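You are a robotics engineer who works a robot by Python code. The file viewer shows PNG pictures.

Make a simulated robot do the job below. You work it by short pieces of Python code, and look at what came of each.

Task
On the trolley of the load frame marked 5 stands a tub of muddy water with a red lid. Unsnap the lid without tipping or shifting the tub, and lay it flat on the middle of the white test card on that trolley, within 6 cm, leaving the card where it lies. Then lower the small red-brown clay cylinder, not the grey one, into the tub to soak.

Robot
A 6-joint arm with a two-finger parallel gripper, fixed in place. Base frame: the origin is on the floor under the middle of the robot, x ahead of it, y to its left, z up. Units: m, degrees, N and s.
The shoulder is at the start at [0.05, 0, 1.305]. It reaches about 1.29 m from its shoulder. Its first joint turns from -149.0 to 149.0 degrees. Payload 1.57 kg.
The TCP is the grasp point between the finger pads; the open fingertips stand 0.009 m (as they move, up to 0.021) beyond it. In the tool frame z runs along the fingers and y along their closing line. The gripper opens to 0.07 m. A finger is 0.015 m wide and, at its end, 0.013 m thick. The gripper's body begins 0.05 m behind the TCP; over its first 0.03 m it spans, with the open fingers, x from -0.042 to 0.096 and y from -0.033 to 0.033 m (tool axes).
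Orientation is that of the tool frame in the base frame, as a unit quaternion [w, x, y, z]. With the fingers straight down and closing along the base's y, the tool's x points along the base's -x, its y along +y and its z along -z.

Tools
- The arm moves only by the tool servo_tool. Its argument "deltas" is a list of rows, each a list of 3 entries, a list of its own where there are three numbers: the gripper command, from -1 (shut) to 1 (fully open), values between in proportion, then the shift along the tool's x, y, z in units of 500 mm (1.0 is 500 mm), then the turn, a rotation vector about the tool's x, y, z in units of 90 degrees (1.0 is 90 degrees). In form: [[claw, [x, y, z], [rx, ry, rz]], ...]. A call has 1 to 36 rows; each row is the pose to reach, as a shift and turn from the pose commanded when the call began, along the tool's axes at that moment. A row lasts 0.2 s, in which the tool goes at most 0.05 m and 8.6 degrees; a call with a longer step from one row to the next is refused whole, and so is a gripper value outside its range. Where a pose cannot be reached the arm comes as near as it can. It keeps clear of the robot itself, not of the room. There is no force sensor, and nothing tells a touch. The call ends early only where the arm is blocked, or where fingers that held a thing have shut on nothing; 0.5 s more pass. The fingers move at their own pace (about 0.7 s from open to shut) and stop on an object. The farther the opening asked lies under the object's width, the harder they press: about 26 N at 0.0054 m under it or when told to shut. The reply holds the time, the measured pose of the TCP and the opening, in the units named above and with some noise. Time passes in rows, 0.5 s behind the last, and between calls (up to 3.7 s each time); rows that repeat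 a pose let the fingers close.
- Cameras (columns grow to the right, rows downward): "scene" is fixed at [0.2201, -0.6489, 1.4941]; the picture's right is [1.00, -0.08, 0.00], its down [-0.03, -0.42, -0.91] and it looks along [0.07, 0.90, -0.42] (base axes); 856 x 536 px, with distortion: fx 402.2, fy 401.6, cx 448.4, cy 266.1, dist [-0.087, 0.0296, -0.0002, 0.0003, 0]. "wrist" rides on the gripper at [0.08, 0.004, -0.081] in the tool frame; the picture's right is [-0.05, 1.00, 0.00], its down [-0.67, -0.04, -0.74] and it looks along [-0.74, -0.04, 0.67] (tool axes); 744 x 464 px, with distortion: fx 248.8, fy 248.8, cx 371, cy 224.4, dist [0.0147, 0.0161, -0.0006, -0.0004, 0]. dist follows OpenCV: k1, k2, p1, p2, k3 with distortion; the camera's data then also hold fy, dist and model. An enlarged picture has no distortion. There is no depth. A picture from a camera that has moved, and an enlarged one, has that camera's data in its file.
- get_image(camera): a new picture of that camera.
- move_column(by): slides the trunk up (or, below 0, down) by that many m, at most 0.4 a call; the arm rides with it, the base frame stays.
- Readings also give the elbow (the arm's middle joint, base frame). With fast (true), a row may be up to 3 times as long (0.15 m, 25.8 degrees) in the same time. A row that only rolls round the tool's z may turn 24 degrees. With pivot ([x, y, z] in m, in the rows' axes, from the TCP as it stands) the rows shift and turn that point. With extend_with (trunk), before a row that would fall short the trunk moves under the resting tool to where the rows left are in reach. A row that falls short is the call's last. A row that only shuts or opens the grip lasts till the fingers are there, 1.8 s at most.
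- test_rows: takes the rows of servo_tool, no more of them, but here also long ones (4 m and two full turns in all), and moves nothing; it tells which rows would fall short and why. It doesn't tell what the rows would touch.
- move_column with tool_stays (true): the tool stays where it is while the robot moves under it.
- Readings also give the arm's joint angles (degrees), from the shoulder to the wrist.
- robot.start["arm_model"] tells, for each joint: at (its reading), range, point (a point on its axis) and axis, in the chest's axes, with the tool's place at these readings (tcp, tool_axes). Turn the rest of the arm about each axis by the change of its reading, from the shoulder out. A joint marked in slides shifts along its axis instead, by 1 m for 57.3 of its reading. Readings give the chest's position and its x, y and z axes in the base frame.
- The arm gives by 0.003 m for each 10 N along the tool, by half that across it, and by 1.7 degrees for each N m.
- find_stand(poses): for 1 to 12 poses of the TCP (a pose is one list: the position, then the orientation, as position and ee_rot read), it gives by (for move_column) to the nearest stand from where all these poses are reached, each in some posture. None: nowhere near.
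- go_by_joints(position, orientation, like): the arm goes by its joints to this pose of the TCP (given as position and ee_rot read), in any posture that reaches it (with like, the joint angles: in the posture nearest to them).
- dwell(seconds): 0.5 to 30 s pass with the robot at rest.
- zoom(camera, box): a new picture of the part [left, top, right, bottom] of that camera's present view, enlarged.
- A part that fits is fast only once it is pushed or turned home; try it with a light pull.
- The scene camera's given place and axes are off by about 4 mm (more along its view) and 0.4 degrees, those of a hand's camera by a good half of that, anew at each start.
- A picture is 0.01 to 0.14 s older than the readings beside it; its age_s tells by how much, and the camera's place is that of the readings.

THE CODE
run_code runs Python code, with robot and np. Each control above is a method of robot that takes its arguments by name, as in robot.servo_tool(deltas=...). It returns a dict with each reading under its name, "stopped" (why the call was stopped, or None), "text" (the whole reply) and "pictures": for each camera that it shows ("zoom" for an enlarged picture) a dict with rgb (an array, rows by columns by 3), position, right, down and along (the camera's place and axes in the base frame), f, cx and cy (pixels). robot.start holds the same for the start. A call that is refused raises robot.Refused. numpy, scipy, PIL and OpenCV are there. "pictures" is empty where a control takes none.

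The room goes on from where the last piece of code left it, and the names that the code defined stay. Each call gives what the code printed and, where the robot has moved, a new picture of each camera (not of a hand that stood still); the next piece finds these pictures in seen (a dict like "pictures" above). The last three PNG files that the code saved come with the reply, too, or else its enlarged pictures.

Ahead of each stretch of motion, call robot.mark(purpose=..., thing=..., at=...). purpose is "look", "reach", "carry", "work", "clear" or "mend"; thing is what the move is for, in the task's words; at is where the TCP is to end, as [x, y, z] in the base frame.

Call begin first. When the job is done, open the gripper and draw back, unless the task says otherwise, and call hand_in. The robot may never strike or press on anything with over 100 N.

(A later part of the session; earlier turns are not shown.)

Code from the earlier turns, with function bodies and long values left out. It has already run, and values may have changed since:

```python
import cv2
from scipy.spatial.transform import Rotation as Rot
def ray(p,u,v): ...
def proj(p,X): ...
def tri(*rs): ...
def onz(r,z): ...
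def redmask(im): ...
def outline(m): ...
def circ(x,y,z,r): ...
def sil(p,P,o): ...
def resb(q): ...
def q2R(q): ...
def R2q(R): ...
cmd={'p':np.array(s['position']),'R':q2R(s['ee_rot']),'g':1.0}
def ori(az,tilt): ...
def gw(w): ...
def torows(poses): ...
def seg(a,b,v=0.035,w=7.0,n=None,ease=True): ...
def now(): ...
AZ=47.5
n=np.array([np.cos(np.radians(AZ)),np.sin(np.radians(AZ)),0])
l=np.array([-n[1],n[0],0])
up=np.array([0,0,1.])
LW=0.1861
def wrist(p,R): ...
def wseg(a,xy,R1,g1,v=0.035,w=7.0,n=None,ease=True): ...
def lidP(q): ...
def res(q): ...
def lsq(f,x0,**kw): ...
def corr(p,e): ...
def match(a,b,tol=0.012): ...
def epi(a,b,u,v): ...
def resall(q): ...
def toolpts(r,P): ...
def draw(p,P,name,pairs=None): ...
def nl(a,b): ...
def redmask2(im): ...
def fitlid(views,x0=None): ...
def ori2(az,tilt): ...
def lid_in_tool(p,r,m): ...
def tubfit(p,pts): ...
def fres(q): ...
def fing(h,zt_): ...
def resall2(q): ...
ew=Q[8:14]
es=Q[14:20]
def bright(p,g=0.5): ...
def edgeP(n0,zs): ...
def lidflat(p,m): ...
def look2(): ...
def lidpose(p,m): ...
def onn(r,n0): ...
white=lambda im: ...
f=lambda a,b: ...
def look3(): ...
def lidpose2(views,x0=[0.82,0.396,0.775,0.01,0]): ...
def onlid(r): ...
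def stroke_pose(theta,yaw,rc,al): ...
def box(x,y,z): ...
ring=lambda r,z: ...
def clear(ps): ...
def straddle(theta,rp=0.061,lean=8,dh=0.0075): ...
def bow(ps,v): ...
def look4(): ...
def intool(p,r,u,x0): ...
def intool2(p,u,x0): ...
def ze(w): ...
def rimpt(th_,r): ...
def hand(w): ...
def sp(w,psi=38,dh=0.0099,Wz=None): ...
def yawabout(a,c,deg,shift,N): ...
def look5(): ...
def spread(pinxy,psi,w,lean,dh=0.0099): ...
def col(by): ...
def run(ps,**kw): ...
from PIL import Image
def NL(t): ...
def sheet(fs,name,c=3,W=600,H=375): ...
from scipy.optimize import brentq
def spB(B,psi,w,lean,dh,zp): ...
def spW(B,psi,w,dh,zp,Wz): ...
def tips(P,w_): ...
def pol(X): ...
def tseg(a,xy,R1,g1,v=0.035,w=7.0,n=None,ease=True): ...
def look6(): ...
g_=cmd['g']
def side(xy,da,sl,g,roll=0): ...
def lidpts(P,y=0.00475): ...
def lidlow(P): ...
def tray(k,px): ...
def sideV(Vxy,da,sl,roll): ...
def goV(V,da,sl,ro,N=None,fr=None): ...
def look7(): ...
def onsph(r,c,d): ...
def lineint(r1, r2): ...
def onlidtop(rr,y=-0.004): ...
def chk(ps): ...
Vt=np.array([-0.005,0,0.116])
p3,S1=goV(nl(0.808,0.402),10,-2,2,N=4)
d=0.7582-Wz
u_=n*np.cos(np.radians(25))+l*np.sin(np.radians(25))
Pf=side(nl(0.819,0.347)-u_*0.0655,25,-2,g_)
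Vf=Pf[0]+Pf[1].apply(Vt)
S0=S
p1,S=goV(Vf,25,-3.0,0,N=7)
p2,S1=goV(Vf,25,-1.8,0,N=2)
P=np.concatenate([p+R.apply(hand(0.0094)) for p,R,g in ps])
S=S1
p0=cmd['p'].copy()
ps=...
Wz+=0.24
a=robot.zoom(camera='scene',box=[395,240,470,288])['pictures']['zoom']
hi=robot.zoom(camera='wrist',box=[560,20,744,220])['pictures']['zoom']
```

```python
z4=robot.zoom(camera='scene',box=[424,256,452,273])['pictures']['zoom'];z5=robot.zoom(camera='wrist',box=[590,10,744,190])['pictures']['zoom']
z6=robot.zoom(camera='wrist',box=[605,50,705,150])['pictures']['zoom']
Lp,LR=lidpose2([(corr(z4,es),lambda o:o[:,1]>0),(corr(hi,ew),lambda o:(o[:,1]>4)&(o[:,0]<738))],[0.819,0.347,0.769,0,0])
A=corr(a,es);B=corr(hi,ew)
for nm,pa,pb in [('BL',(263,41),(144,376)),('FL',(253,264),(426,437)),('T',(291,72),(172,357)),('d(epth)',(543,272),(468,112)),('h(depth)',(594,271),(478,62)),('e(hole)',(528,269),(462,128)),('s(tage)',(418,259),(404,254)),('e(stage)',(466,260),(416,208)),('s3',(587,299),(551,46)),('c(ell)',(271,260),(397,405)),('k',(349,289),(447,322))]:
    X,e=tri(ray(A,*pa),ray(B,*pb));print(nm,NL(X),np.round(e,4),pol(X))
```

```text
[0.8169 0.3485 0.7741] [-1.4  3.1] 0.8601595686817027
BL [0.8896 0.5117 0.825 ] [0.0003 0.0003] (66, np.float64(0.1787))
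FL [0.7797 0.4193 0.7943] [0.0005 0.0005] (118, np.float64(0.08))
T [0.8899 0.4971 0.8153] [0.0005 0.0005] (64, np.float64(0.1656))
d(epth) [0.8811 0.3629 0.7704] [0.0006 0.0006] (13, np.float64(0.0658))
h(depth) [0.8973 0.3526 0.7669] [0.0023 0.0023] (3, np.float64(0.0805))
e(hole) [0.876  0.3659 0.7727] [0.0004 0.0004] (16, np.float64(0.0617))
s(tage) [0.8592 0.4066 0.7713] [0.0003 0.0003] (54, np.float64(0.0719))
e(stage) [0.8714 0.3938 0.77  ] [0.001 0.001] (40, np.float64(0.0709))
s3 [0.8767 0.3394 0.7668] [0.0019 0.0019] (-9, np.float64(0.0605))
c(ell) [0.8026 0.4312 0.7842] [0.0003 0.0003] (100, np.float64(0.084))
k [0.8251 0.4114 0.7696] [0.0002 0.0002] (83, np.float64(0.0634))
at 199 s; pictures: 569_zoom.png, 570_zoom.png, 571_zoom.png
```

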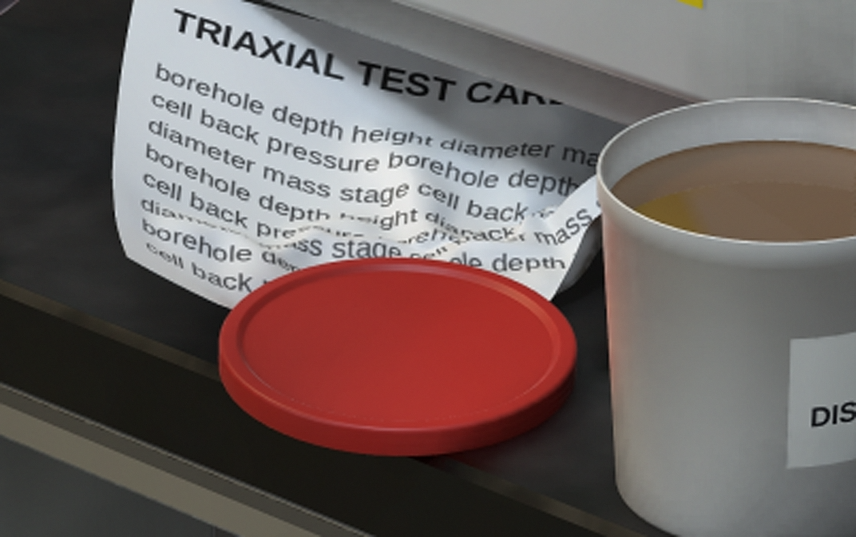

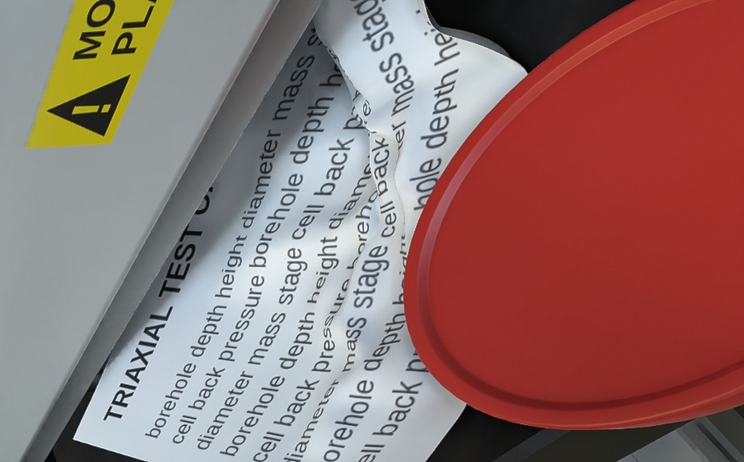

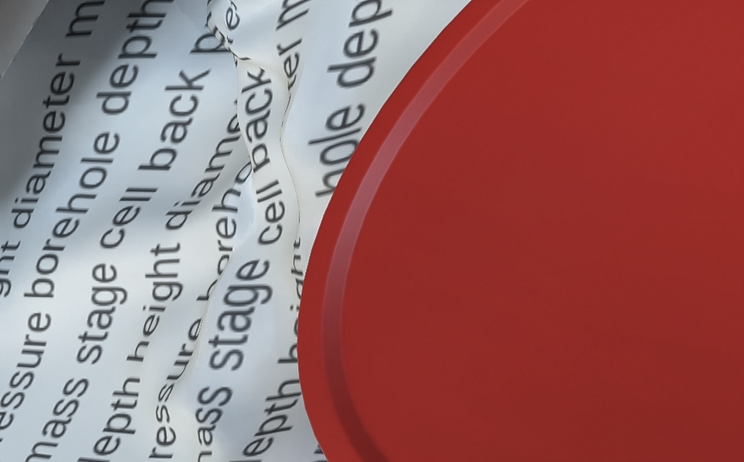

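```python
u_=n*np.cos(np.radians(10))+l*np.sin(np.radians(10))
Lc0=np.array([Lp[0],Lp[1],0])+nl(0.001,0.0)
ps=tseg(now(),Lc0-u_*0.090,ori2(AZ+10,-2.6)*Rot.from_rotvec([0,0,3],degrees=True),gw(0.024),n=2);chk(ps)
robot.mark(purpose='mend',thing='red lid',at=(Lc0-u_*0.0655+up*0.7665).tolist())
r=run(ps);d=0.7672-cmd['p'][2];r=col(d);Wz+=d;a,b=look6()
Lp2,LR2=lidpose2([(corr(z4,es),lambda o:o[:,1]>0),(corr(b,ew),lambda o:(o[:,1]>4)&(o[:,1]<335)),(corr(hi,ew),lambda o:(o[:,1]>4)&(o[:,0]<738))],[0.819,0.347,0.772,0,0])
```

```text
2 every row is in reach
clock: 199.9
position: [0.244, 0.762, 1.0048]
ee_rot: [0.7, -0.658, 0.211, -0.18]
width: 0.0236
joint angles: [-81.0, 0.0, 3.8, 3.8, -96.5, -23.6, 9.3]
elbow: [0.1313, 0.5046, 0.9972]
joints allow a turn about the tool's z of: [160.0, -180.0]
trunk travel left (down, up): [-0.492, 0.478]
chest position: [0.0003, -0.0, 0.9974]
chest axes: [[1.0, 0.0, 0.0003], [0.0, 1.0, -0.0001], [-0.0003, 0.0001, 1.0]]
stopped None err mm [-3.3 -0.5 -1.8] deg [-0.04 -0.3   0.37]
clock: 203.0
position: [0.2441, 0.7643, 0.7662]
ee_rot: [0.7, -0.658, 0.211, -0.18]
width: 0.0236
joint angles: [-81.1, 0.0, 3.8, 3.8, -96.6, -23.6, 9.4]
elbow: [0.1286, 0.5066, 0.7594]
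trunk travel left (down, up): [-0.253, 0.717]
chest position: [-0.0008, 0.0014, 0.7571]
chest axes: [[1.0, 0.0, 0.0002], [0.0, 1.0, -0.0002], [-0.0002, 0.0002, 1.0]]
stopped None err mm [-3.2  1.8 -1. ]
[0.8181 0.3499 0.7728] [-1.8  3. ] 1.0350150996942167
at 203 s; pictures: scene, wrist, 575_zoom.png, 576_zoom.png
```

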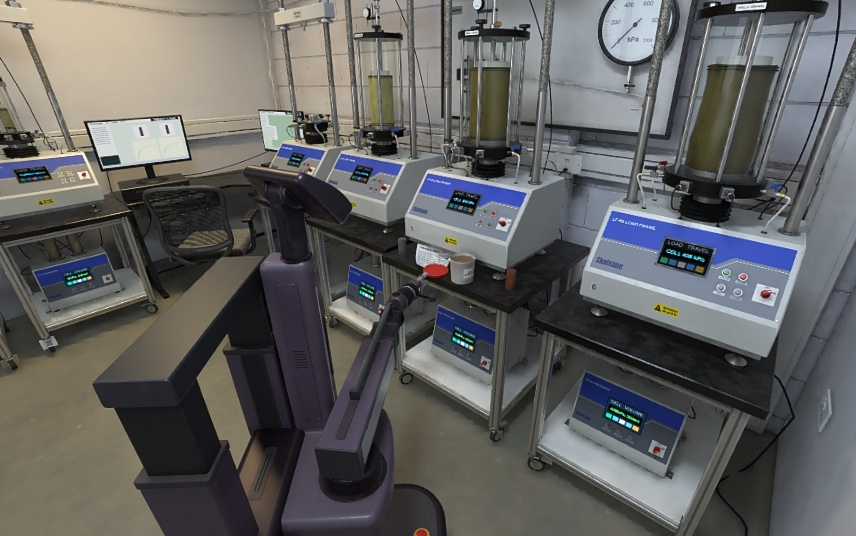

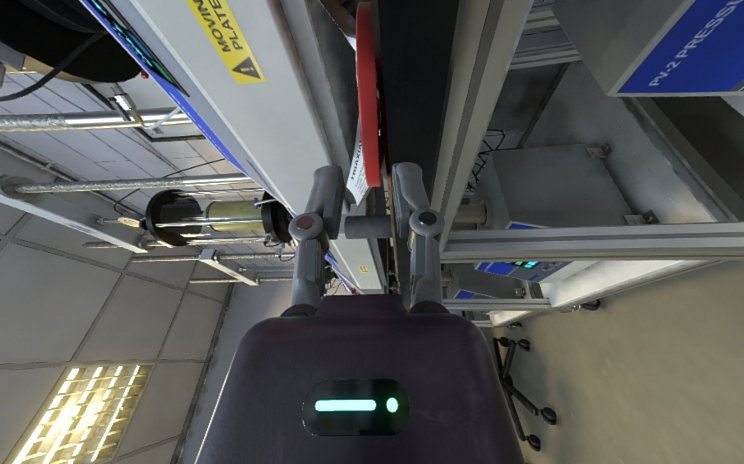

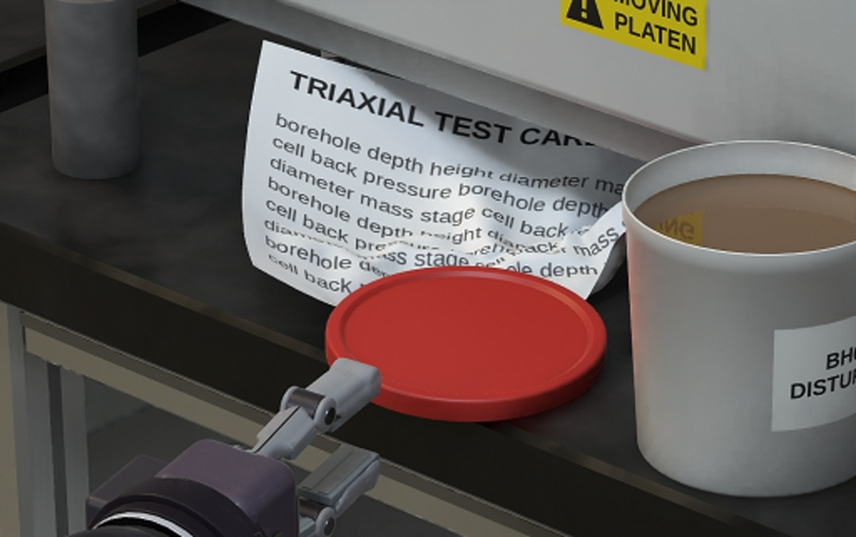

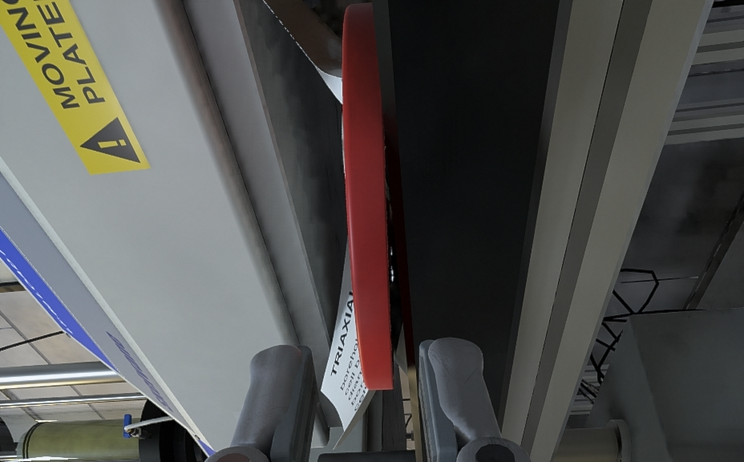

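```python
cmd['p']=cmd['p']+np.array([-0.0015,0,0])
Lc0=np.array([Lp2[0],Lp2[1],0]);gp=Lc0-u_*0.0675;g_=gw(0.003)
p0=cmd['p'].copy();ps=[side(p0+(gp-p0)*t,10,-2.6,gw(0.021),3) for t in (0.35,0.75,1)]+[side(gp,10,-2.6,g_,3)];chk(ps)
r=run(ps);print(r['width']);assert 0.008<r['width']<0.011
ps=[side(gp,10,s_,g_,3) for s_ in (-3.6,-5.0,-6.4,-7.4)];chk(ps)
r=run(ps);a,b=look6()
```

```text
4 every row is in reach
clock: 204.4
position: [0.2575, 0.7821, 0.7665]
ee_rot: [0.701, -0.657, 0.21, -0.182]
width: 0.0096
joint angles: [-80.2, 0.0, 4.4, 4.4, -97.1, -22.7, 9.8]
elbow: [0.1394, 0.5276, 0.7587]
joints allow a turn about the tool's z of: [160.0, -180.0]
trunk travel left (down, up): [-0.253, 0.717]
chest position: [-0.0008, 0.0014, 0.7574]
chest axes: [[1.0, 0.0, 0.0002], [0.0, 1.0, -0.0001], [-0.0002, 0.0001, 1.0]]
stopped None err mm [-0.9 -0.5 -0.7] deg [ 0.18 -0.23  0.18]
0.0096
4 every row is in reach
clock: 205.7
position: [0.2574, 0.7824, 0.7821]
ee_rot: [0.727, -0.629, 0.2, -0.19]
width: 0.0096
joint angles: [-80.1, 0.0, 4.5, 4.5, -108.8, -23.6, 20.4]
elbow: [0.1416, 0.5306, 0.76]
joints allow a turn about the tool's z of: [150.0, -190.0]
trunk travel left (down, up): [-0.253, 0.717]
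chest position: [-0.0008, 0.0014, 0.7574]
chest axes: [[1.0, 0.0, 0.0002], [0.0, 1.0, -0.0001], [-0.0002, 0.0001, 1.0]]
stopped None err mm [-1.  -0.2 -0.6] deg [-0.   -0.21  0.02]
at 206 s; pictures: scene, wrist, 582_zoom.png, 583_zoom.png
```

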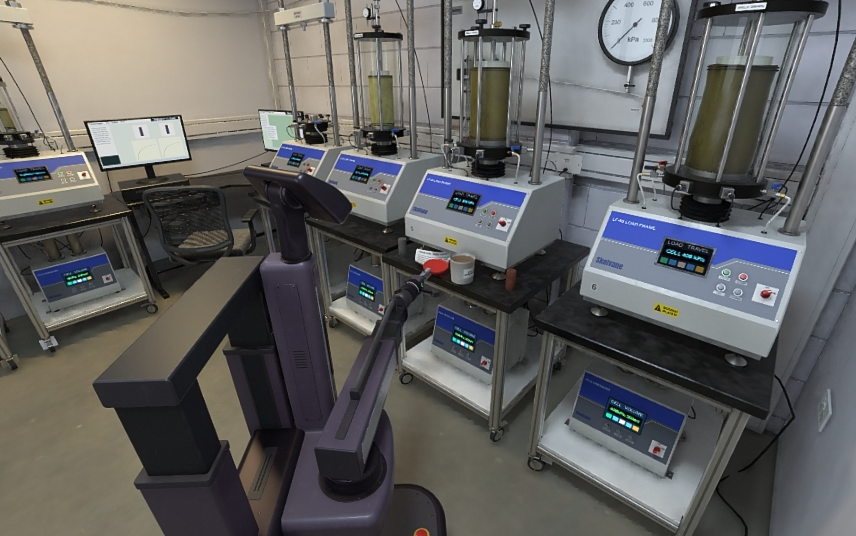

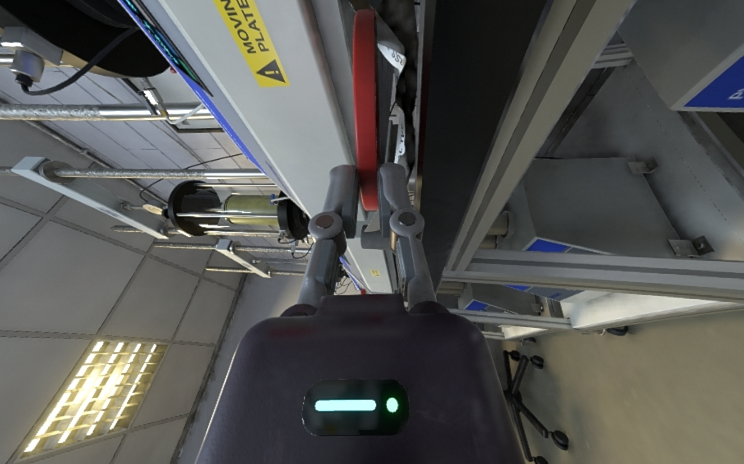

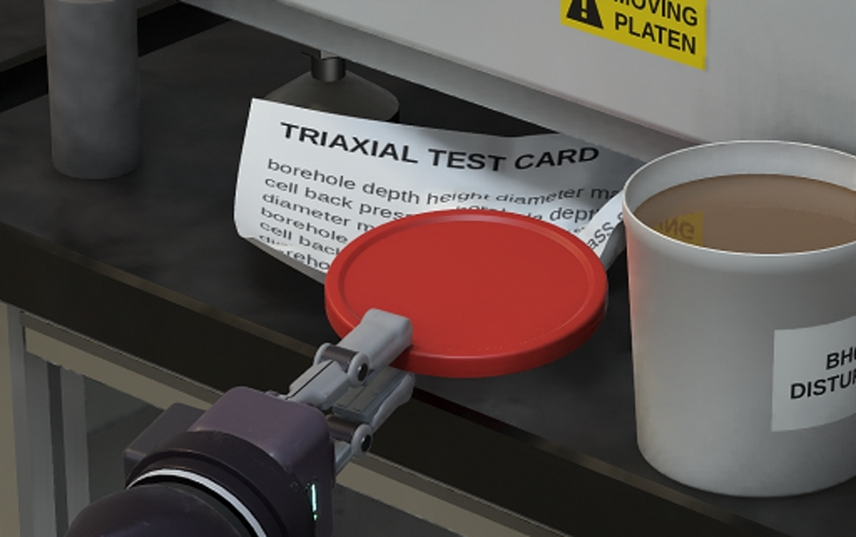

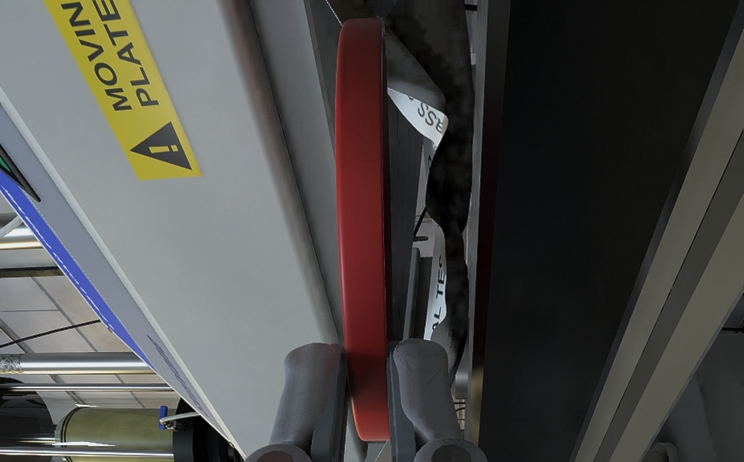

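```python
LD=0.0685
def sideL(c,da,sl,g,ro=0):
    R=ori2(AZ+da,sl);return side(c-R.apply([0,0,LD]),da,sl,g,ro)
c0_=cmd['p']+cmd['R'].apply([0,0,LD]);print(NL(c0_))
Tc=nl(0.8325,0.2246);v=c0_-Tc;th0=np.degrees(np.arctan2(v@l,v@n));r0=np.hypot(v@l,v@n);v1=nl(0.819,0.104)-Tc;th1=np.degrees(np.arctan2(v1@l,v1@n))%360;r1=np.hypot(v1@l,v1@n);print(th0,r0,th1,r1)
ps=[];N=16
for i in range(1,N+1):
    t=i/N;t=0.5*t+0.5*(3*t*t-2*t**3);th=np.radians(th0+(th1-th0)*t);rr=r0+(r1-r0)*t-0.006*np.sin(np.pi*t)
    ps.append(sideL(Tc+nl(np.cos(th),np.sin(th))*rr,10-15*min(1,1.4*t),-7.4+3.6*t,g_,3-3*t))
ps+=[sideL(Tc+v1,-5,s_,g_) for s_ in (-3.0,-2.4)]
chk(ps);print(NL(ps[-1][0]),[lidlow(P) for P in ps[-5:]])
robot.mark(purpose='mend',thing='red lid',at=ps[-1][0].tolist())
r=run(ps);c=robot.zoom(camera='scene',box=[400,235,525,313])['pictures']['zoom'];b=robot.zoom(camera='wrist',box=[220,0,520,220])['pictures']['zoom']
```

```text
[0.8185 0.35   0.7915]
96.3633311961959 0.12616659072835082 263.61288297423545 0.12135324470322169
18 every row is in reach
[0.7508 0.11   0.7666] [np.float64(0.7718), np.float64(0.7697), np.float64(0.7683), np.float64(0.7653), np.float64(0.7631)]
clock: 210.0
position: [0.4254, 0.6287, 0.7657]
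ee_rot: [0.661, -0.633, 0.28, -0.29]
width: 0.0096
joint angles: [-64.6, 0.0, 2.2, 2.2, -96.4, -22.3, 6.0]
elbow: [0.2429, 0.4149, 0.7593]
joints allow a turn about the tool's z of: [160.0, -170.0]
trunk travel left (down, up): [-0.253, 0.717]
chest position: [-0.0007, 0.0014, 0.7574]
chest axes: [[1.0, 0.0, 0.0002], [0.0, 1.0, -0.0001], [-0.0002, 0.0001, 1.0]]
stopped None err mm [-0.8  0.8 -0.9] deg [0.   0.05 0.17]
at 210 s; pictures: scene, wrist, 587_zoom.png, 588_zoom.png
```

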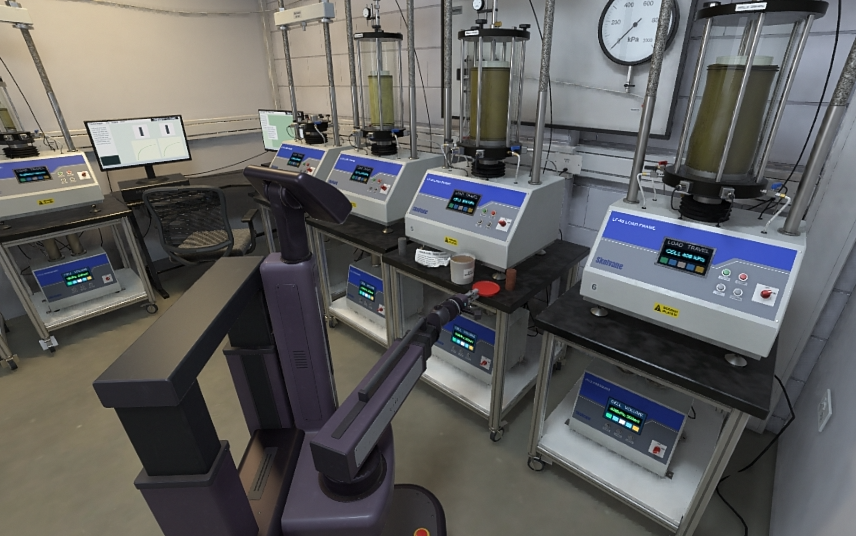

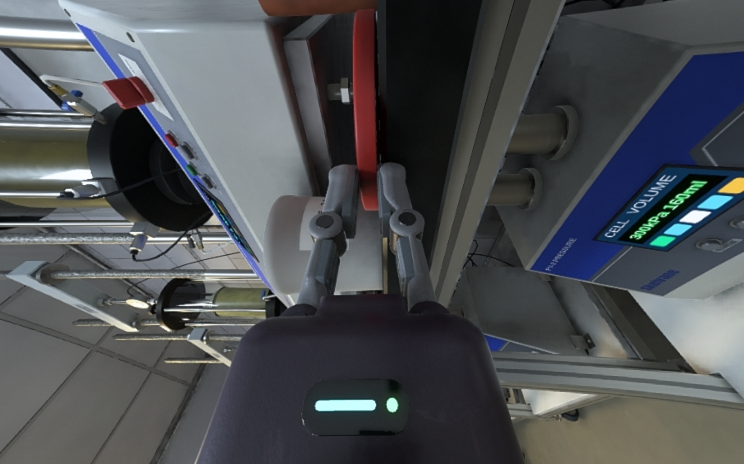

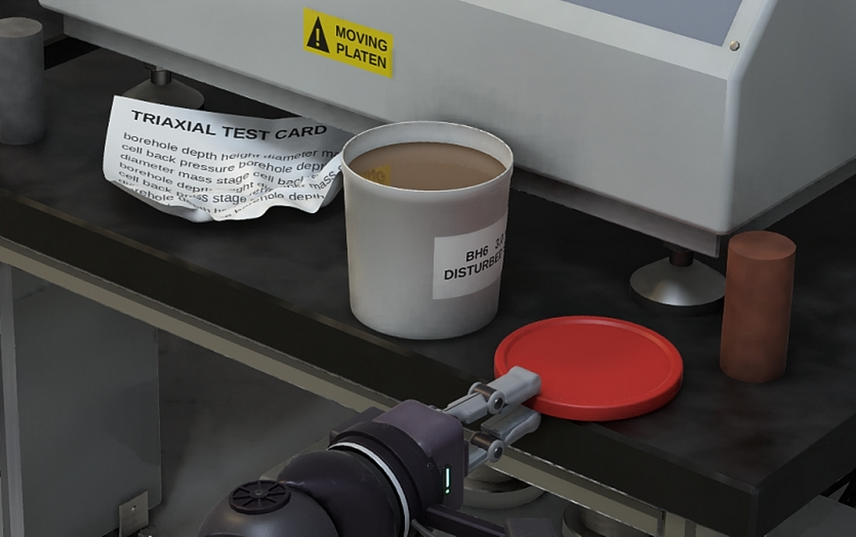

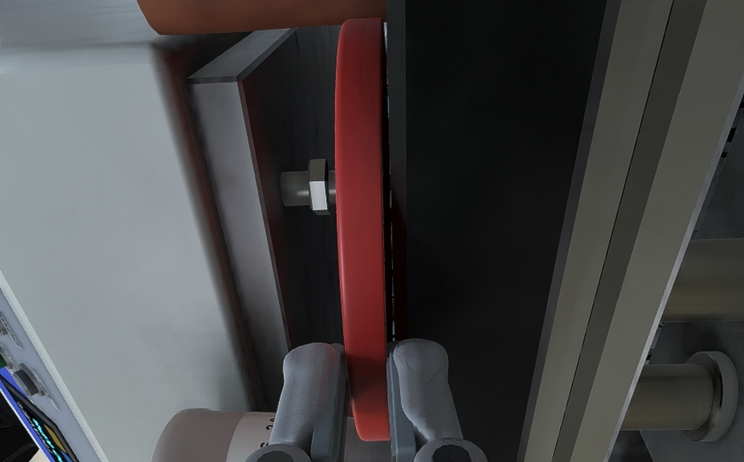

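```python
PARK=cmd['p'].copy();u_=nl(np.cos(np.radians(-5)),np.sin(np.radians(-5)))
ps=[side(PARK,-5,-2.0,g_),side(PARK,-5,-2.0,gw(0.020))]+[side(PARK-u_*d,-5,-2.0,gw(0.020)) for d in (0.008,0.018,0.024)];chk(ps)
robot.mark(purpose='mend',thing='white test card',at=(nl(0.85,0.40)+up*0.85).tolist())
r=run(ps);r=col(0.27);Wz+=0.27
def two(c,psi,w,lean,z):
    u=nl(np.cos(np.radians(psi)),np.sin(np.radians(psi)));zt=-up
    R=Rot.from_matrix(np.c_[np.cross(u,zt),u,zt])*Rot.from_rotvec([0,-np.radians(lean),0])
    tip=R.apply([0.0045,0,ze(w)-0.0035])-up*0.0035
    return np.array([c[0],c[1],z])-tip,R,gw(w)
P1=two(nl(0.858,0.394),122,0.04,15,0.76)
ps=tseg(now(),P1[0],P1[1],P1[2],v=0.04,w=7.5);chk(ps);clear(ps)
P=np.concatenate([p+R.apply(hand((g+1)*0.035)) for p,R,g in ps]);t=P[P[:,2]<0.89];print((np.hypot(t@n-0.8325,t@l-0.2246).min()-0.05))
```

```text
5 every row is in reach
clock: 211.7
position: [0.4085, 0.612, 0.7635]
ee_rot: [0.657, -0.637, 0.281, -0.29]
width: 0.02
joint angles: [-65.5, 0.0, 1.6, 1.6, -94.5, -23.1, 4.2]
elbow: [0.2291, 0.3954, 0.7581]
joints allow a turn about the tool's z of: [160.0, -170.0]
trunk travel left (down, up): [-0.253, 0.717]
chest position: [-0.0007, 0.0014, 0.7574]
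chest axes: [[1.0, 0.0, 0.0001], [0.0, 1.0, -0.0001], [-0.0001, 0.0001, 1.0]]
stopped None err mm [ 0.   0.4 -1.8] deg [-0.22  0.12 -0.02]
clock: 215.0
position: [0.4084, 0.6121, 1.0341]
ee_rot: [0.657, -0.637, 0.281, -0.29]
width: 0.02
joint angles: [-65.5, 0.0, 1.6, 1.6, -94.5, -23.1, 4.2]
elbow: [0.2312, 0.3968, 1.0298]
trunk travel left (down, up): [-0.523, 0.447]
chest position: [0.0006, -0.0007, 1.0275]
chest axes: [[1.0, 0.0, 0.0001], [0.0, 1.0, 0.0], [-0.0001, 0.0, 1.0]]
stopped None err mm [-0.1  0.5 -1.2]
15 every row is in reach
gap to frame 0.003 gap to tub 0.0286 lowest 0.8284
-0.011449995180432618
at 215 s; pictures: scene, wrist
```

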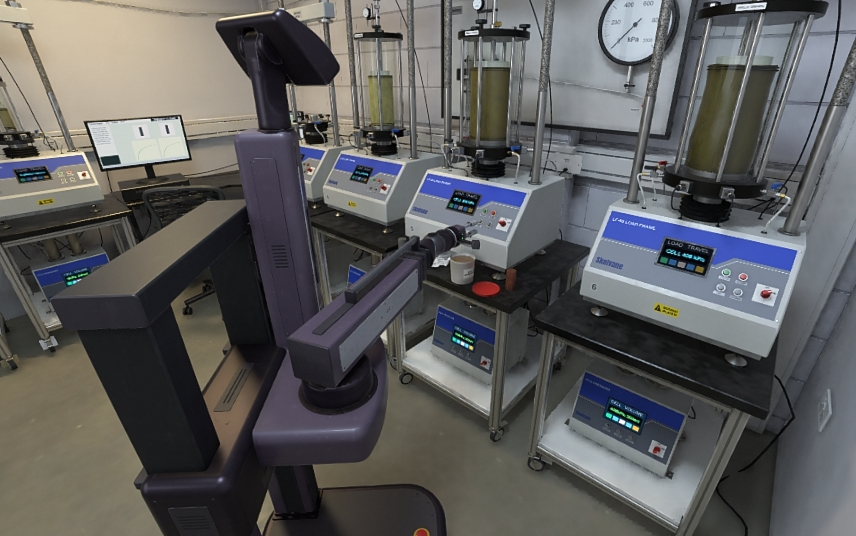

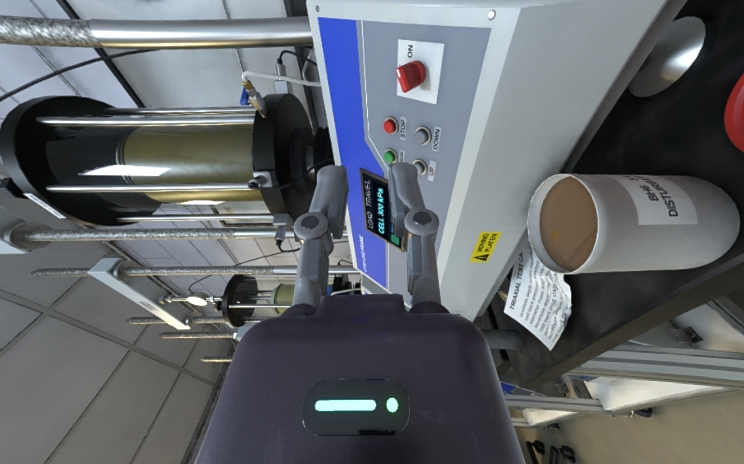

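```python
tubw=robot.zoom(camera='wrist',box=[500,140,744,300])['pictures']['zoom'];tubs=robot.zoom(camera='scene',box=[435,248,495,288])['pictures']['zoom']
def swing(a,xy,R1,g1,N,fn,fl,fr):
    p0,R0,g0=a;Wz_=wrist(p0,R0)[2];rv=(R0.inv()*R1).as_rotvec();out=[]
    e=lambda t,r:(lambda s:0.35*s+0.65*(3*s*s-2*s**3))(np.clip((t-r[0])/(r[1]-r[0]),0,1))
    for i in range(1,N+1):
        t=i/N;R=R0*Rot.from_rotvec(rv*e(t,fr));d=xy-p0
        p=p0+n*(d@n)*e(t,fn)+l*(d@l)*e(t,fl);p[2]=Wz_+R.apply([0,0,LW])[2];out.append((p,R,g0+(g1-g0)*t))
    return out
def tubgap(ps,h=0.89):
    P=np.concatenate([p+R.apply(hand((g+1)*0.035)) for p,R,g in ps]);t=P[P[:,2]<h];return (np.hypot(t@n-0.8325,t@l-0.2246).min()-0.05).round(4) if len(t) else None
P1=two(nl(0.845,0.398),120,0.04,17,0.76)
ps=swing(now(),P1[0],P1[1],P1[2],20,(0.1,1),(0,0.7),(0.1,1));chk(ps);clear(ps);print(tubgap(ps));assert tubgap(ps)>0.02
r=run(ps);a,b=look5();w=robot.get_image(camera='wrist')['pictures']['wrist']
```

```text
20 every row is in reach
gap to frame 0.0185 gap to tub 0.085 lowest 0.8302
0.0806
clock: 219.6
position: [0.2758, 0.8916, 0.8504]
ee_rot: [0.113, -0.62, 0.771, 0.091]
width: 0.0405
joint angles: [-75.6, 0.0, 11.0, 11.0, 0.6, -73.1, -2.1]
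elbow: [0.2415, 0.7415, 1.0291]
joints allow a turn about the tool's z of: [170.0, -170.0]
trunk travel left (down, up): [-0.523, 0.447]
chest position: [0.0006, -0.0006, 1.0273]
chest axes: [[1.0, 0.0, 0.0002], [0.0, 1.0, -0.0001], [-0.0002, 0.0001, 1.0]]
stopped None err mm [-1.6 -0.1 -0.4] deg [-0.04  0.31 -0.1 ]
at 220 s; pictures: scene, wrist, 596_zoom.png, 599_zoom.png, 600_zoom.png
```

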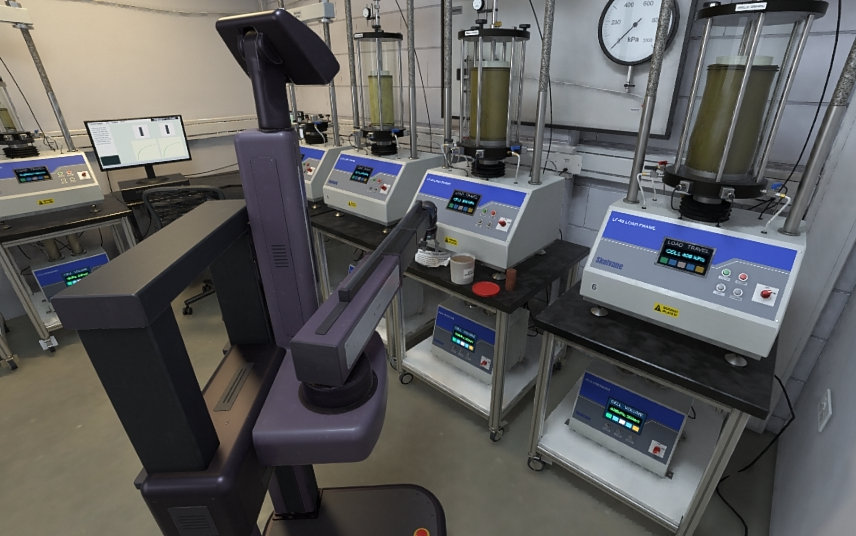

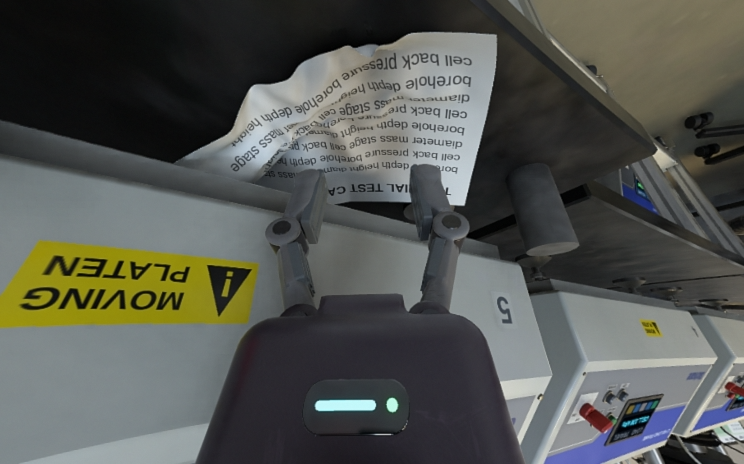

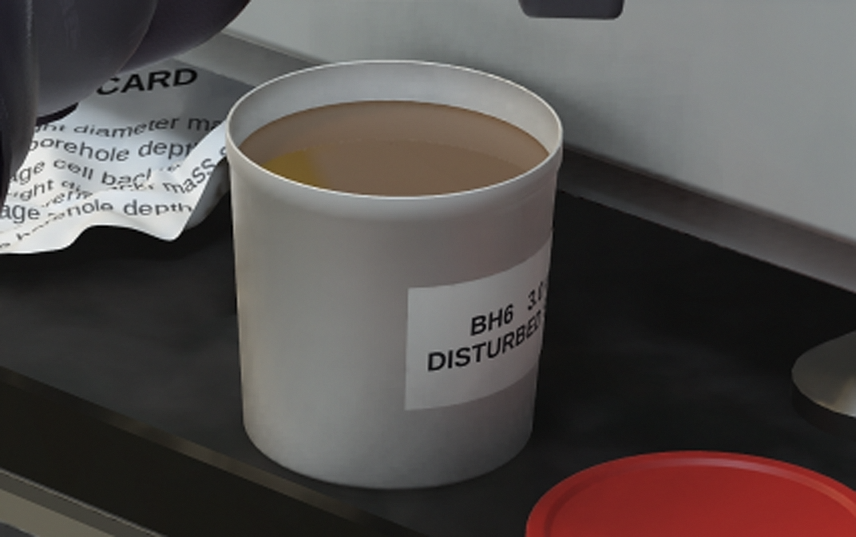

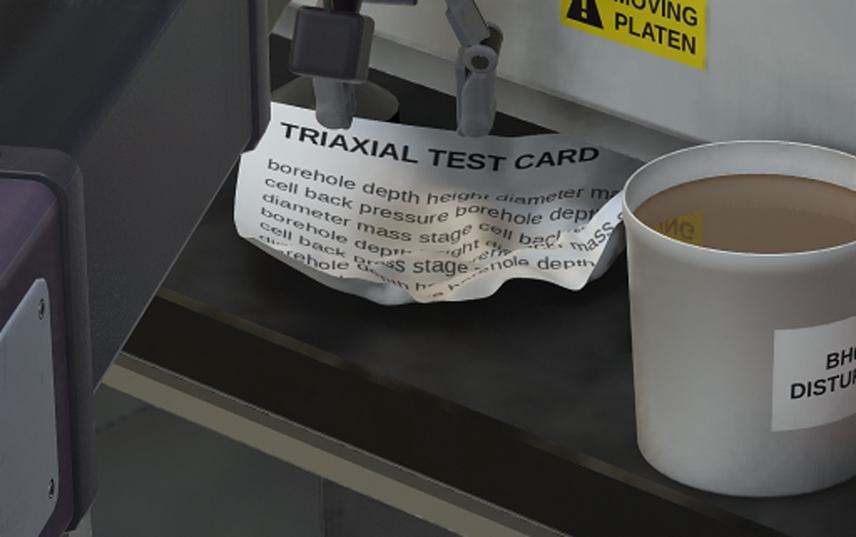

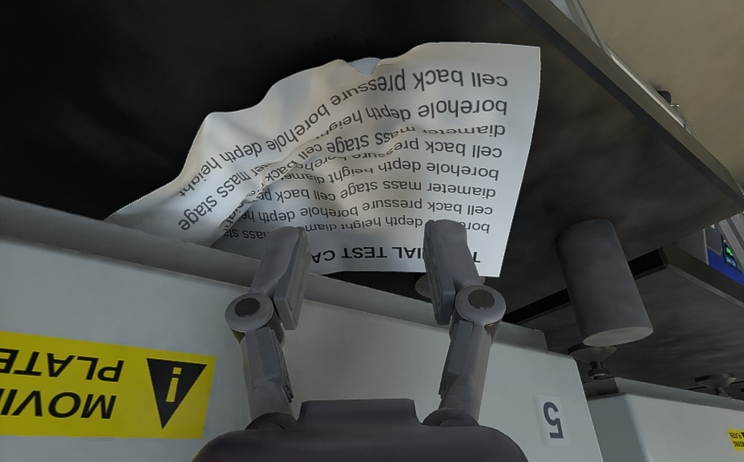

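```python
from scipy import ndimage as ndi
def hmap(views,nr=(0.77,0.98),lr=(0.28,0.54),res=0.0005,zs=np.arange(0.757,0.825,0.0005),sig=7):
    N_,L_=np.meshgrid(np.arange(nr[1],nr[0],-res),np.arange(lr[1],lr[0],-res),indexing='ij');base=N_[...,None]*n+L_[...,None]*l
    G=[cv2.cvtColor(v['rgb'],cv2.COLOR_RGB2GRAY).astype(np.float32) for v in views]
    def samp(v,g,Z):
        X=(base+np.asarray(Z)[...,None]*up-np.array(v['position']))@np.array([v['right'],v['down'],v['along']]).T
        return cv2.remap(g,(X[...,0]/X[...,2]*v['f']+v['cx']).astype(np.float32),(X[...,1]/X[...,2]*v.get('fy',v['f'])+v['cy']).astype(np.float32),cv2.INTER_LINEAR)
    bl=lambda x,s:cv2.GaussianBlur(x,(0,0),s);C_=[]
    for z in zs:
        I=[samp(v,g,z) for v,g in zip(views,G)];H_=[np.clip((bl(i,0.8)-bl(i,3))/(bl(i,3)+15),-0.25,0.25) for i in I]
        C_.append(bl(H_[0]*H_[1],sig)/np.sqrt((bl(H_[0]**2,sig)+0.0008)*(bl(H_[1]**2,sig)+0.0008)))
    C_=np.array(C_);Z=zs[C_.argmax(0)];Q_=C_.max(0);ok=Q_>0.45
    Zm=cv2.medianBlur(((Z-0.75)*2000).astype(np.uint8),21)/2000+0.75;ok&=abs(Z-Zm)<0.004
    Zs=bl((Z*ok).astype(np.float32),3)+1e-3*bl((Z*ok).astype(np.float32),20)+0.76e-9;Zs/=bl(ok.astype(np.float32),3)+1e-3*bl(ok.astype(np.float32),20)+1e-9
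    o=np.clip(samp(views[1],G[1],Zs)*1.3,0,255).astype(np.uint8);colr=cv2.applyColorMap(np.clip((Zs-0.76)/0.04*255,0,255).astype(np.uint8),cv2.COLORMAP_JET)[...,::-1]
    im=np.where(ok[...,None],0.55*o[...,None]+0.45*colr,o[...,None]*np.ones(3)).astype(np.uint8);im=cv2.resize(im,None,fx=2,fy=2)
    for nn in np.arange(0.78,nr[1],0.01):
        for ll in np.arange(lr[0]+0.02,lr[1],0.02):
            i,j=int((nr[1]-nn)/res),int((lr[1]-ll)/res)
            if i<ok.shape[0] and j<ok.shape[1] and ok[i,j]: cv2.putText(im,'%d'%round((Zs[i,j]-0.76)*1000),(2*j-8,2*i+5),0,0.5,(255,255,255),2)
    for nn in np.arange(0.78,nr[1],0.02): cv2.putText(im,'%.2f'%nn,(2,int((nr[1]-nn)/res*2)+4),0,0.45,(0,255,0),1)
    for ll in np.arange(lr[0]+0.02,lr[1],0.02): cv2.putText(im,'%.2f'%ll,(int((lr[1]-ll)/res*2)-16,12),0,0.45,(0,255,0),1)
    cv2.rectangle(im,(int((lr[1]-0.502)/res*2),int((nr[1]-0.940)/res*2)),(int((lr[1]-0.291)/res*2),int((nr[1]-0.793)/res*2)),(0,255,0),1)
    return im,N_,L_,Zs,ok
zs_=robot.zoom(camera='scene',box=[408,246,456,276])['pictures']['zoom'];zw_=robot.zoom(camera='wrist',box=[160,10,520,235])['pictures']['zoom']
im,N_,L_,Zs,ok=hmap([corr(zs_,es),corr(zw_,ew)]);Image.fromarray(im).save('a.png');Image.fromarray(zs_['rgb']).save('b.png');Image.fromarray(zw_['rgb']).save('c.png')
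```

```text
at 220 s; pictures: a.png, b.png, c.png
```

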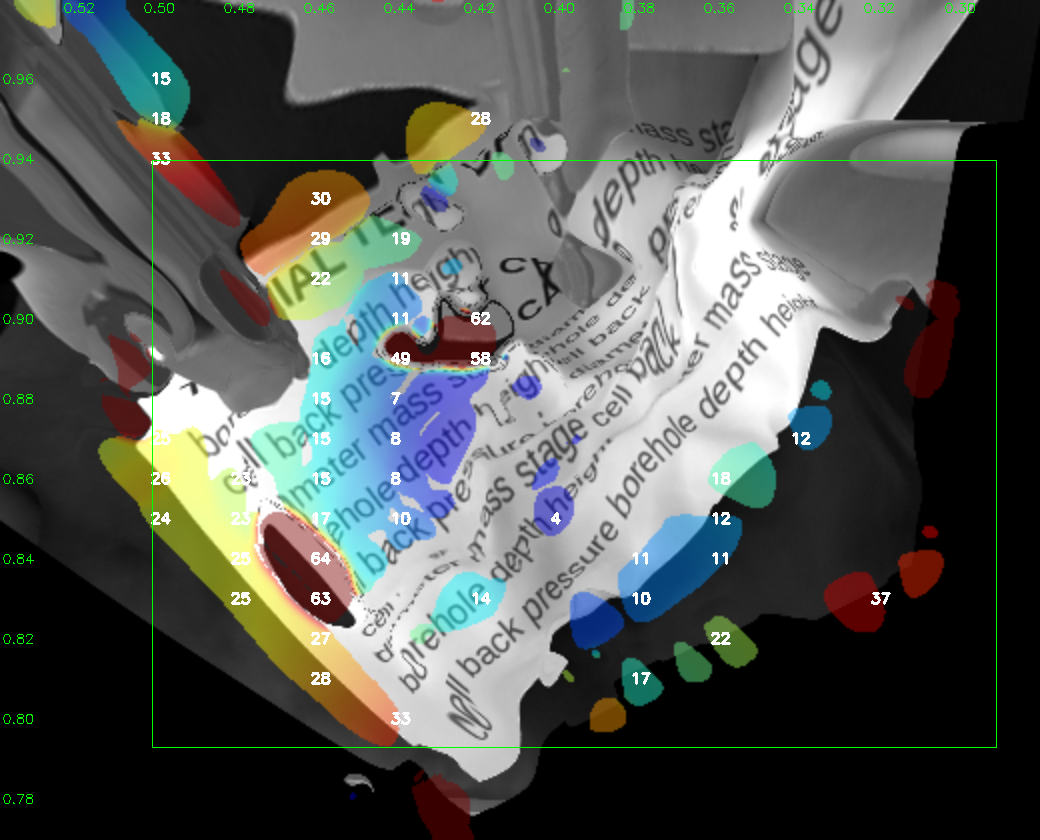

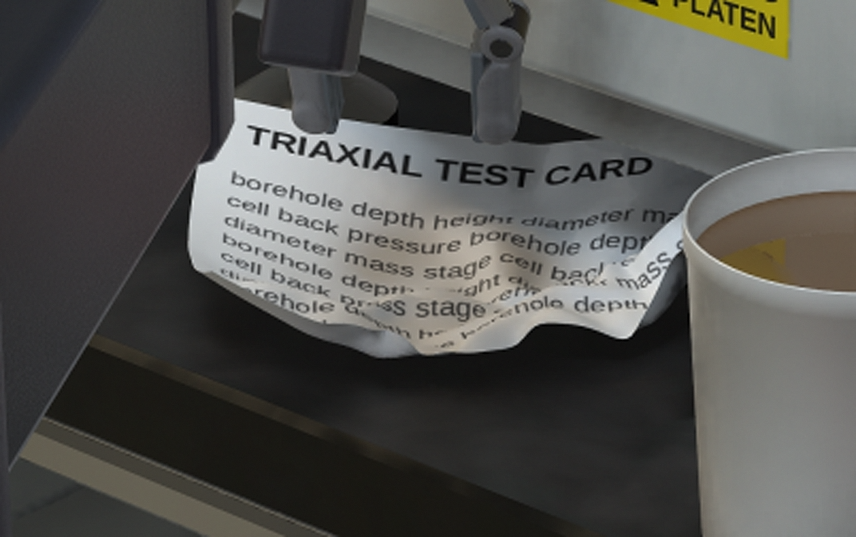

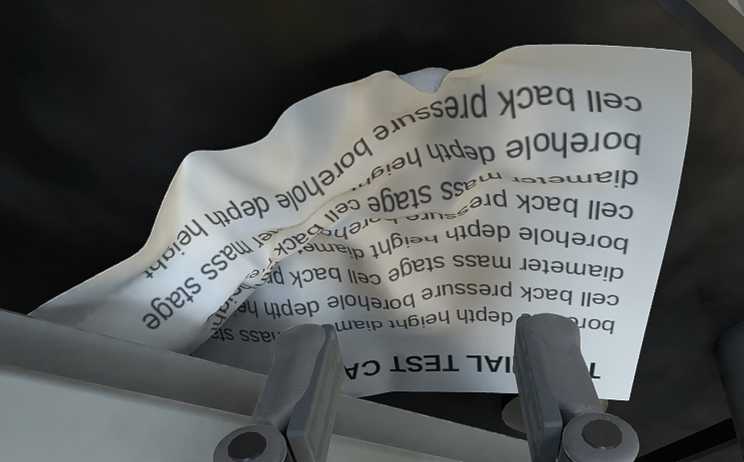

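```python
C1=nl(0.866,0.400);P1=two(C1,131,0.040,25,0.7612)
ps=tseg(now(),P1[0],P1[1],P1[2],n=4);chk(ps);clear(ps)
clear([(P1[0]+up*h,P1[1],P1[2]) for h in np.linspace(0,0.08,9)])
dr=yawabout(P1,C1,-41,nl(0.844,0.416)-C1,10);clear(dr)
```

```text
4 every row is in reach
gap to frame -0.0013 gap to tub 0.0863 lowest 0.8323
gap to frame -0.0013 gap to tub 0.0466 lowest 0.7605
gap to frame 0.0078 gap to tub 0.0544 lowest 0.7605
at 220 s; pictures: scene, wrist
```

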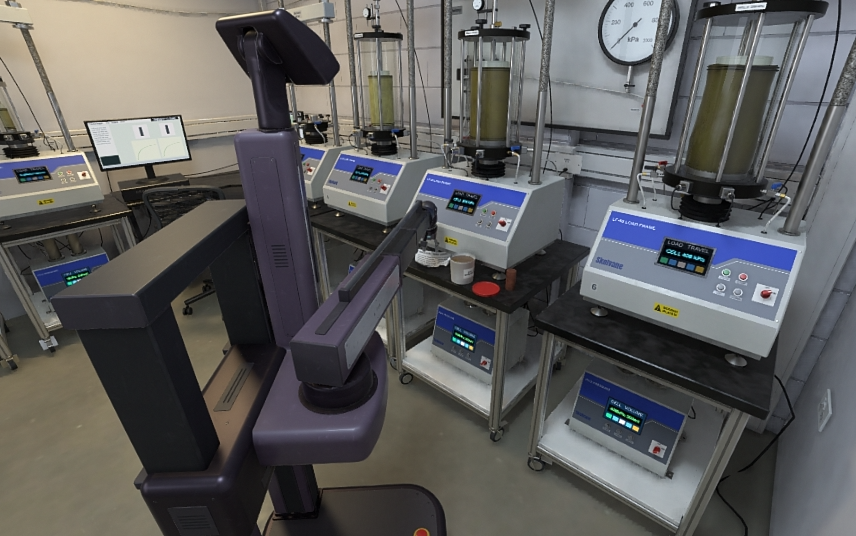

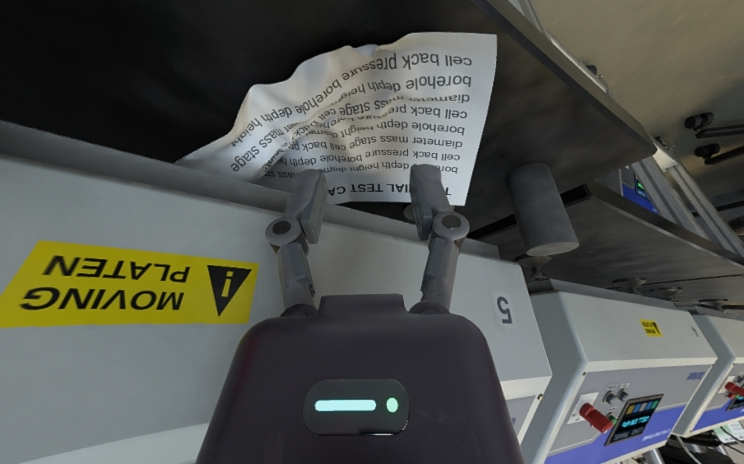

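```python
C1=nl(0.857,0.409);P1=two(C1,127,0.040,23,0.7612)
ps=tseg(now(),P1[0],P1[1],P1[2],n=3);chk(ps);clear(ps)
clear([(P1[0]+up*h,P1[1],P1[2]) for h in np.linspace(0,0.08,9)])
robot.mark(purpose='mend',thing='white test card',at=P1[0].tolist())
r=run(ps);r=col(P1[0][2]+0.0008-cmd['p'][2]);print(P1[0]);a,b=look5()
```

```text
3 every row is in reach
gap to frame 0.0088 gap to tub 0.0889 lowest 0.8325
gap to frame 0.0088 gap to tub 0.0685 lowest 0.7605
clock: 220.6
position: [0.2759, 0.9063, 0.8553]
ee_rot: [0.145, -0.66, 0.724, 0.137]
width: 0.0405
joint angles: [-75.2, 0.0, 10.9, 10.9, 4.4, -67.4, -10.4]
elbow: [0.2423, 0.7359, 1.0282]
joints allow a turn about the tool's z of: [180.0, -160.0]
trunk travel left (down, up): [-0.523, 0.447]
chest position: [0.0006, -0.0006, 1.0273]
chest axes: [[1.0, 0.0, 0.0002], [0.0, 1.0, -0.0001], [-0.0002, 0.0001, 1.0]]
stopped None err mm [-1.4 -0.  -2.2] deg [-0.48 -0.01 -0.11]
clock: 222.5
position: [0.2747, 0.9054, 0.7813]
ee_rot: [0.147, -0.66, 0.724, 0.136]
width: 0.0326
joint angles: [-75.2, 0.0, 10.9, 10.9, 4.1, -67.2, -10.3]
elbow: [0.2432, 0.7347, 0.953]
trunk travel left (down, up): [-0.447, 0.523]
chest position: [-0.0006, -0.0003, 0.9516]
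chest axes: [[1.0, 0.0, 0.0005], [0.0, 1.0, 0.001], [-0.0005, -0.001, 1.0]]
stopped None err mm [-2.6 -0.9 -0.1]
[0.27725796 0.90633095 0.78055305]
at 223 s; pictures: scene, wrist, 610_zoom.png, 611_zoom.png
```

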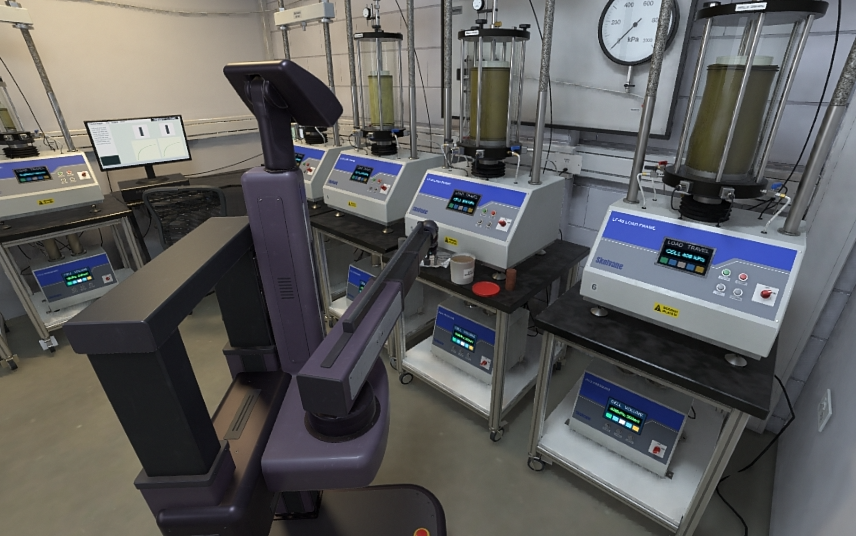

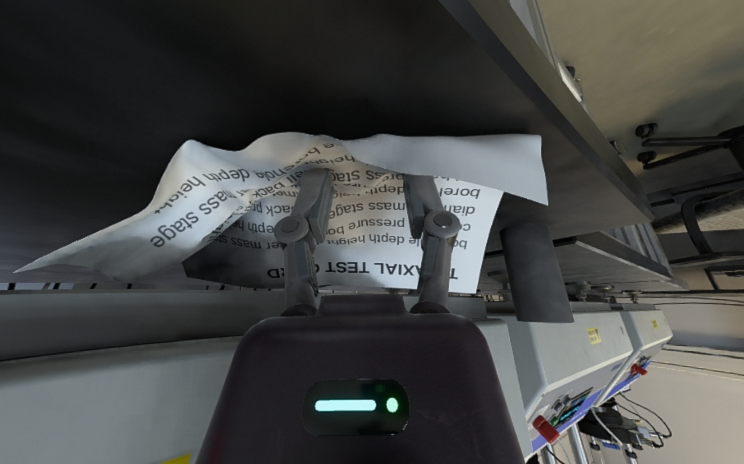

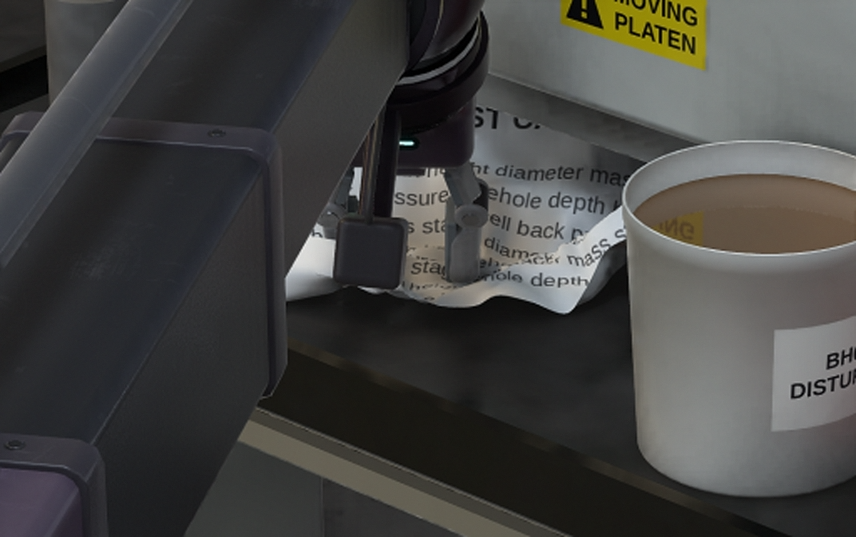

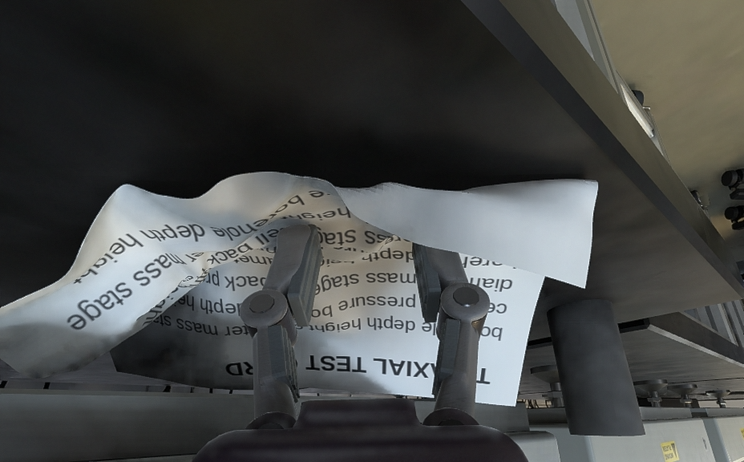

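```python
Wz=wrist(cmd['p'],cmd['R'])[2]
def twoW(c,psi,w,z):
    a=brentq(lambda a:wrist(*two(c,psi,w,a,z)[:2])[2]-Wz,2,60);return two(c,psi,w,a,z)
P2=twoW(C1,127,0.040,0.7638)
C2=nl(0.842,0.428)
ps=[P2]+yawabout(P2,C1,-40,C2-C1,10);chk(ps);clear(ps)
robot.mark(purpose='mend',thing='white test card',at=ps[-1][0].tolist())
r=run(ps);a,b=look5()
```

```text
11 every row is in reach
gap to frame 0.0148 gap to tub 0.0686 lowest 0.7631
clock: 225.4
position: [0.2504, 0.9063, 0.7825]
ee_rot: [0.192, -0.373, 0.904, 0.08]
width: 0.0402
joint angles: [-80.2, 0.0, 11.1, 11.1, -14.3, -70.5, 37.9]
elbow: [0.1825, 0.7556, 0.9511]
joints allow a turn about the tool's z of: [130.0, -210.0]
trunk travel left (down, up): [-0.447, 0.523]
chest position: [0.0004, 0.0001, 0.9529]
chest axes: [[1.0, 0.0, 0.0002], [0.0, 1.0, -0.0001], [-0.0002, 0.0001, 1.0]]
stopped None err mm [-1.3 -2.1 -0.6] deg [-0.22  0.33 -0.3 ]
at 225 s; pictures: scene, wrist, 615_zoom.png, 616_zoom.png
```

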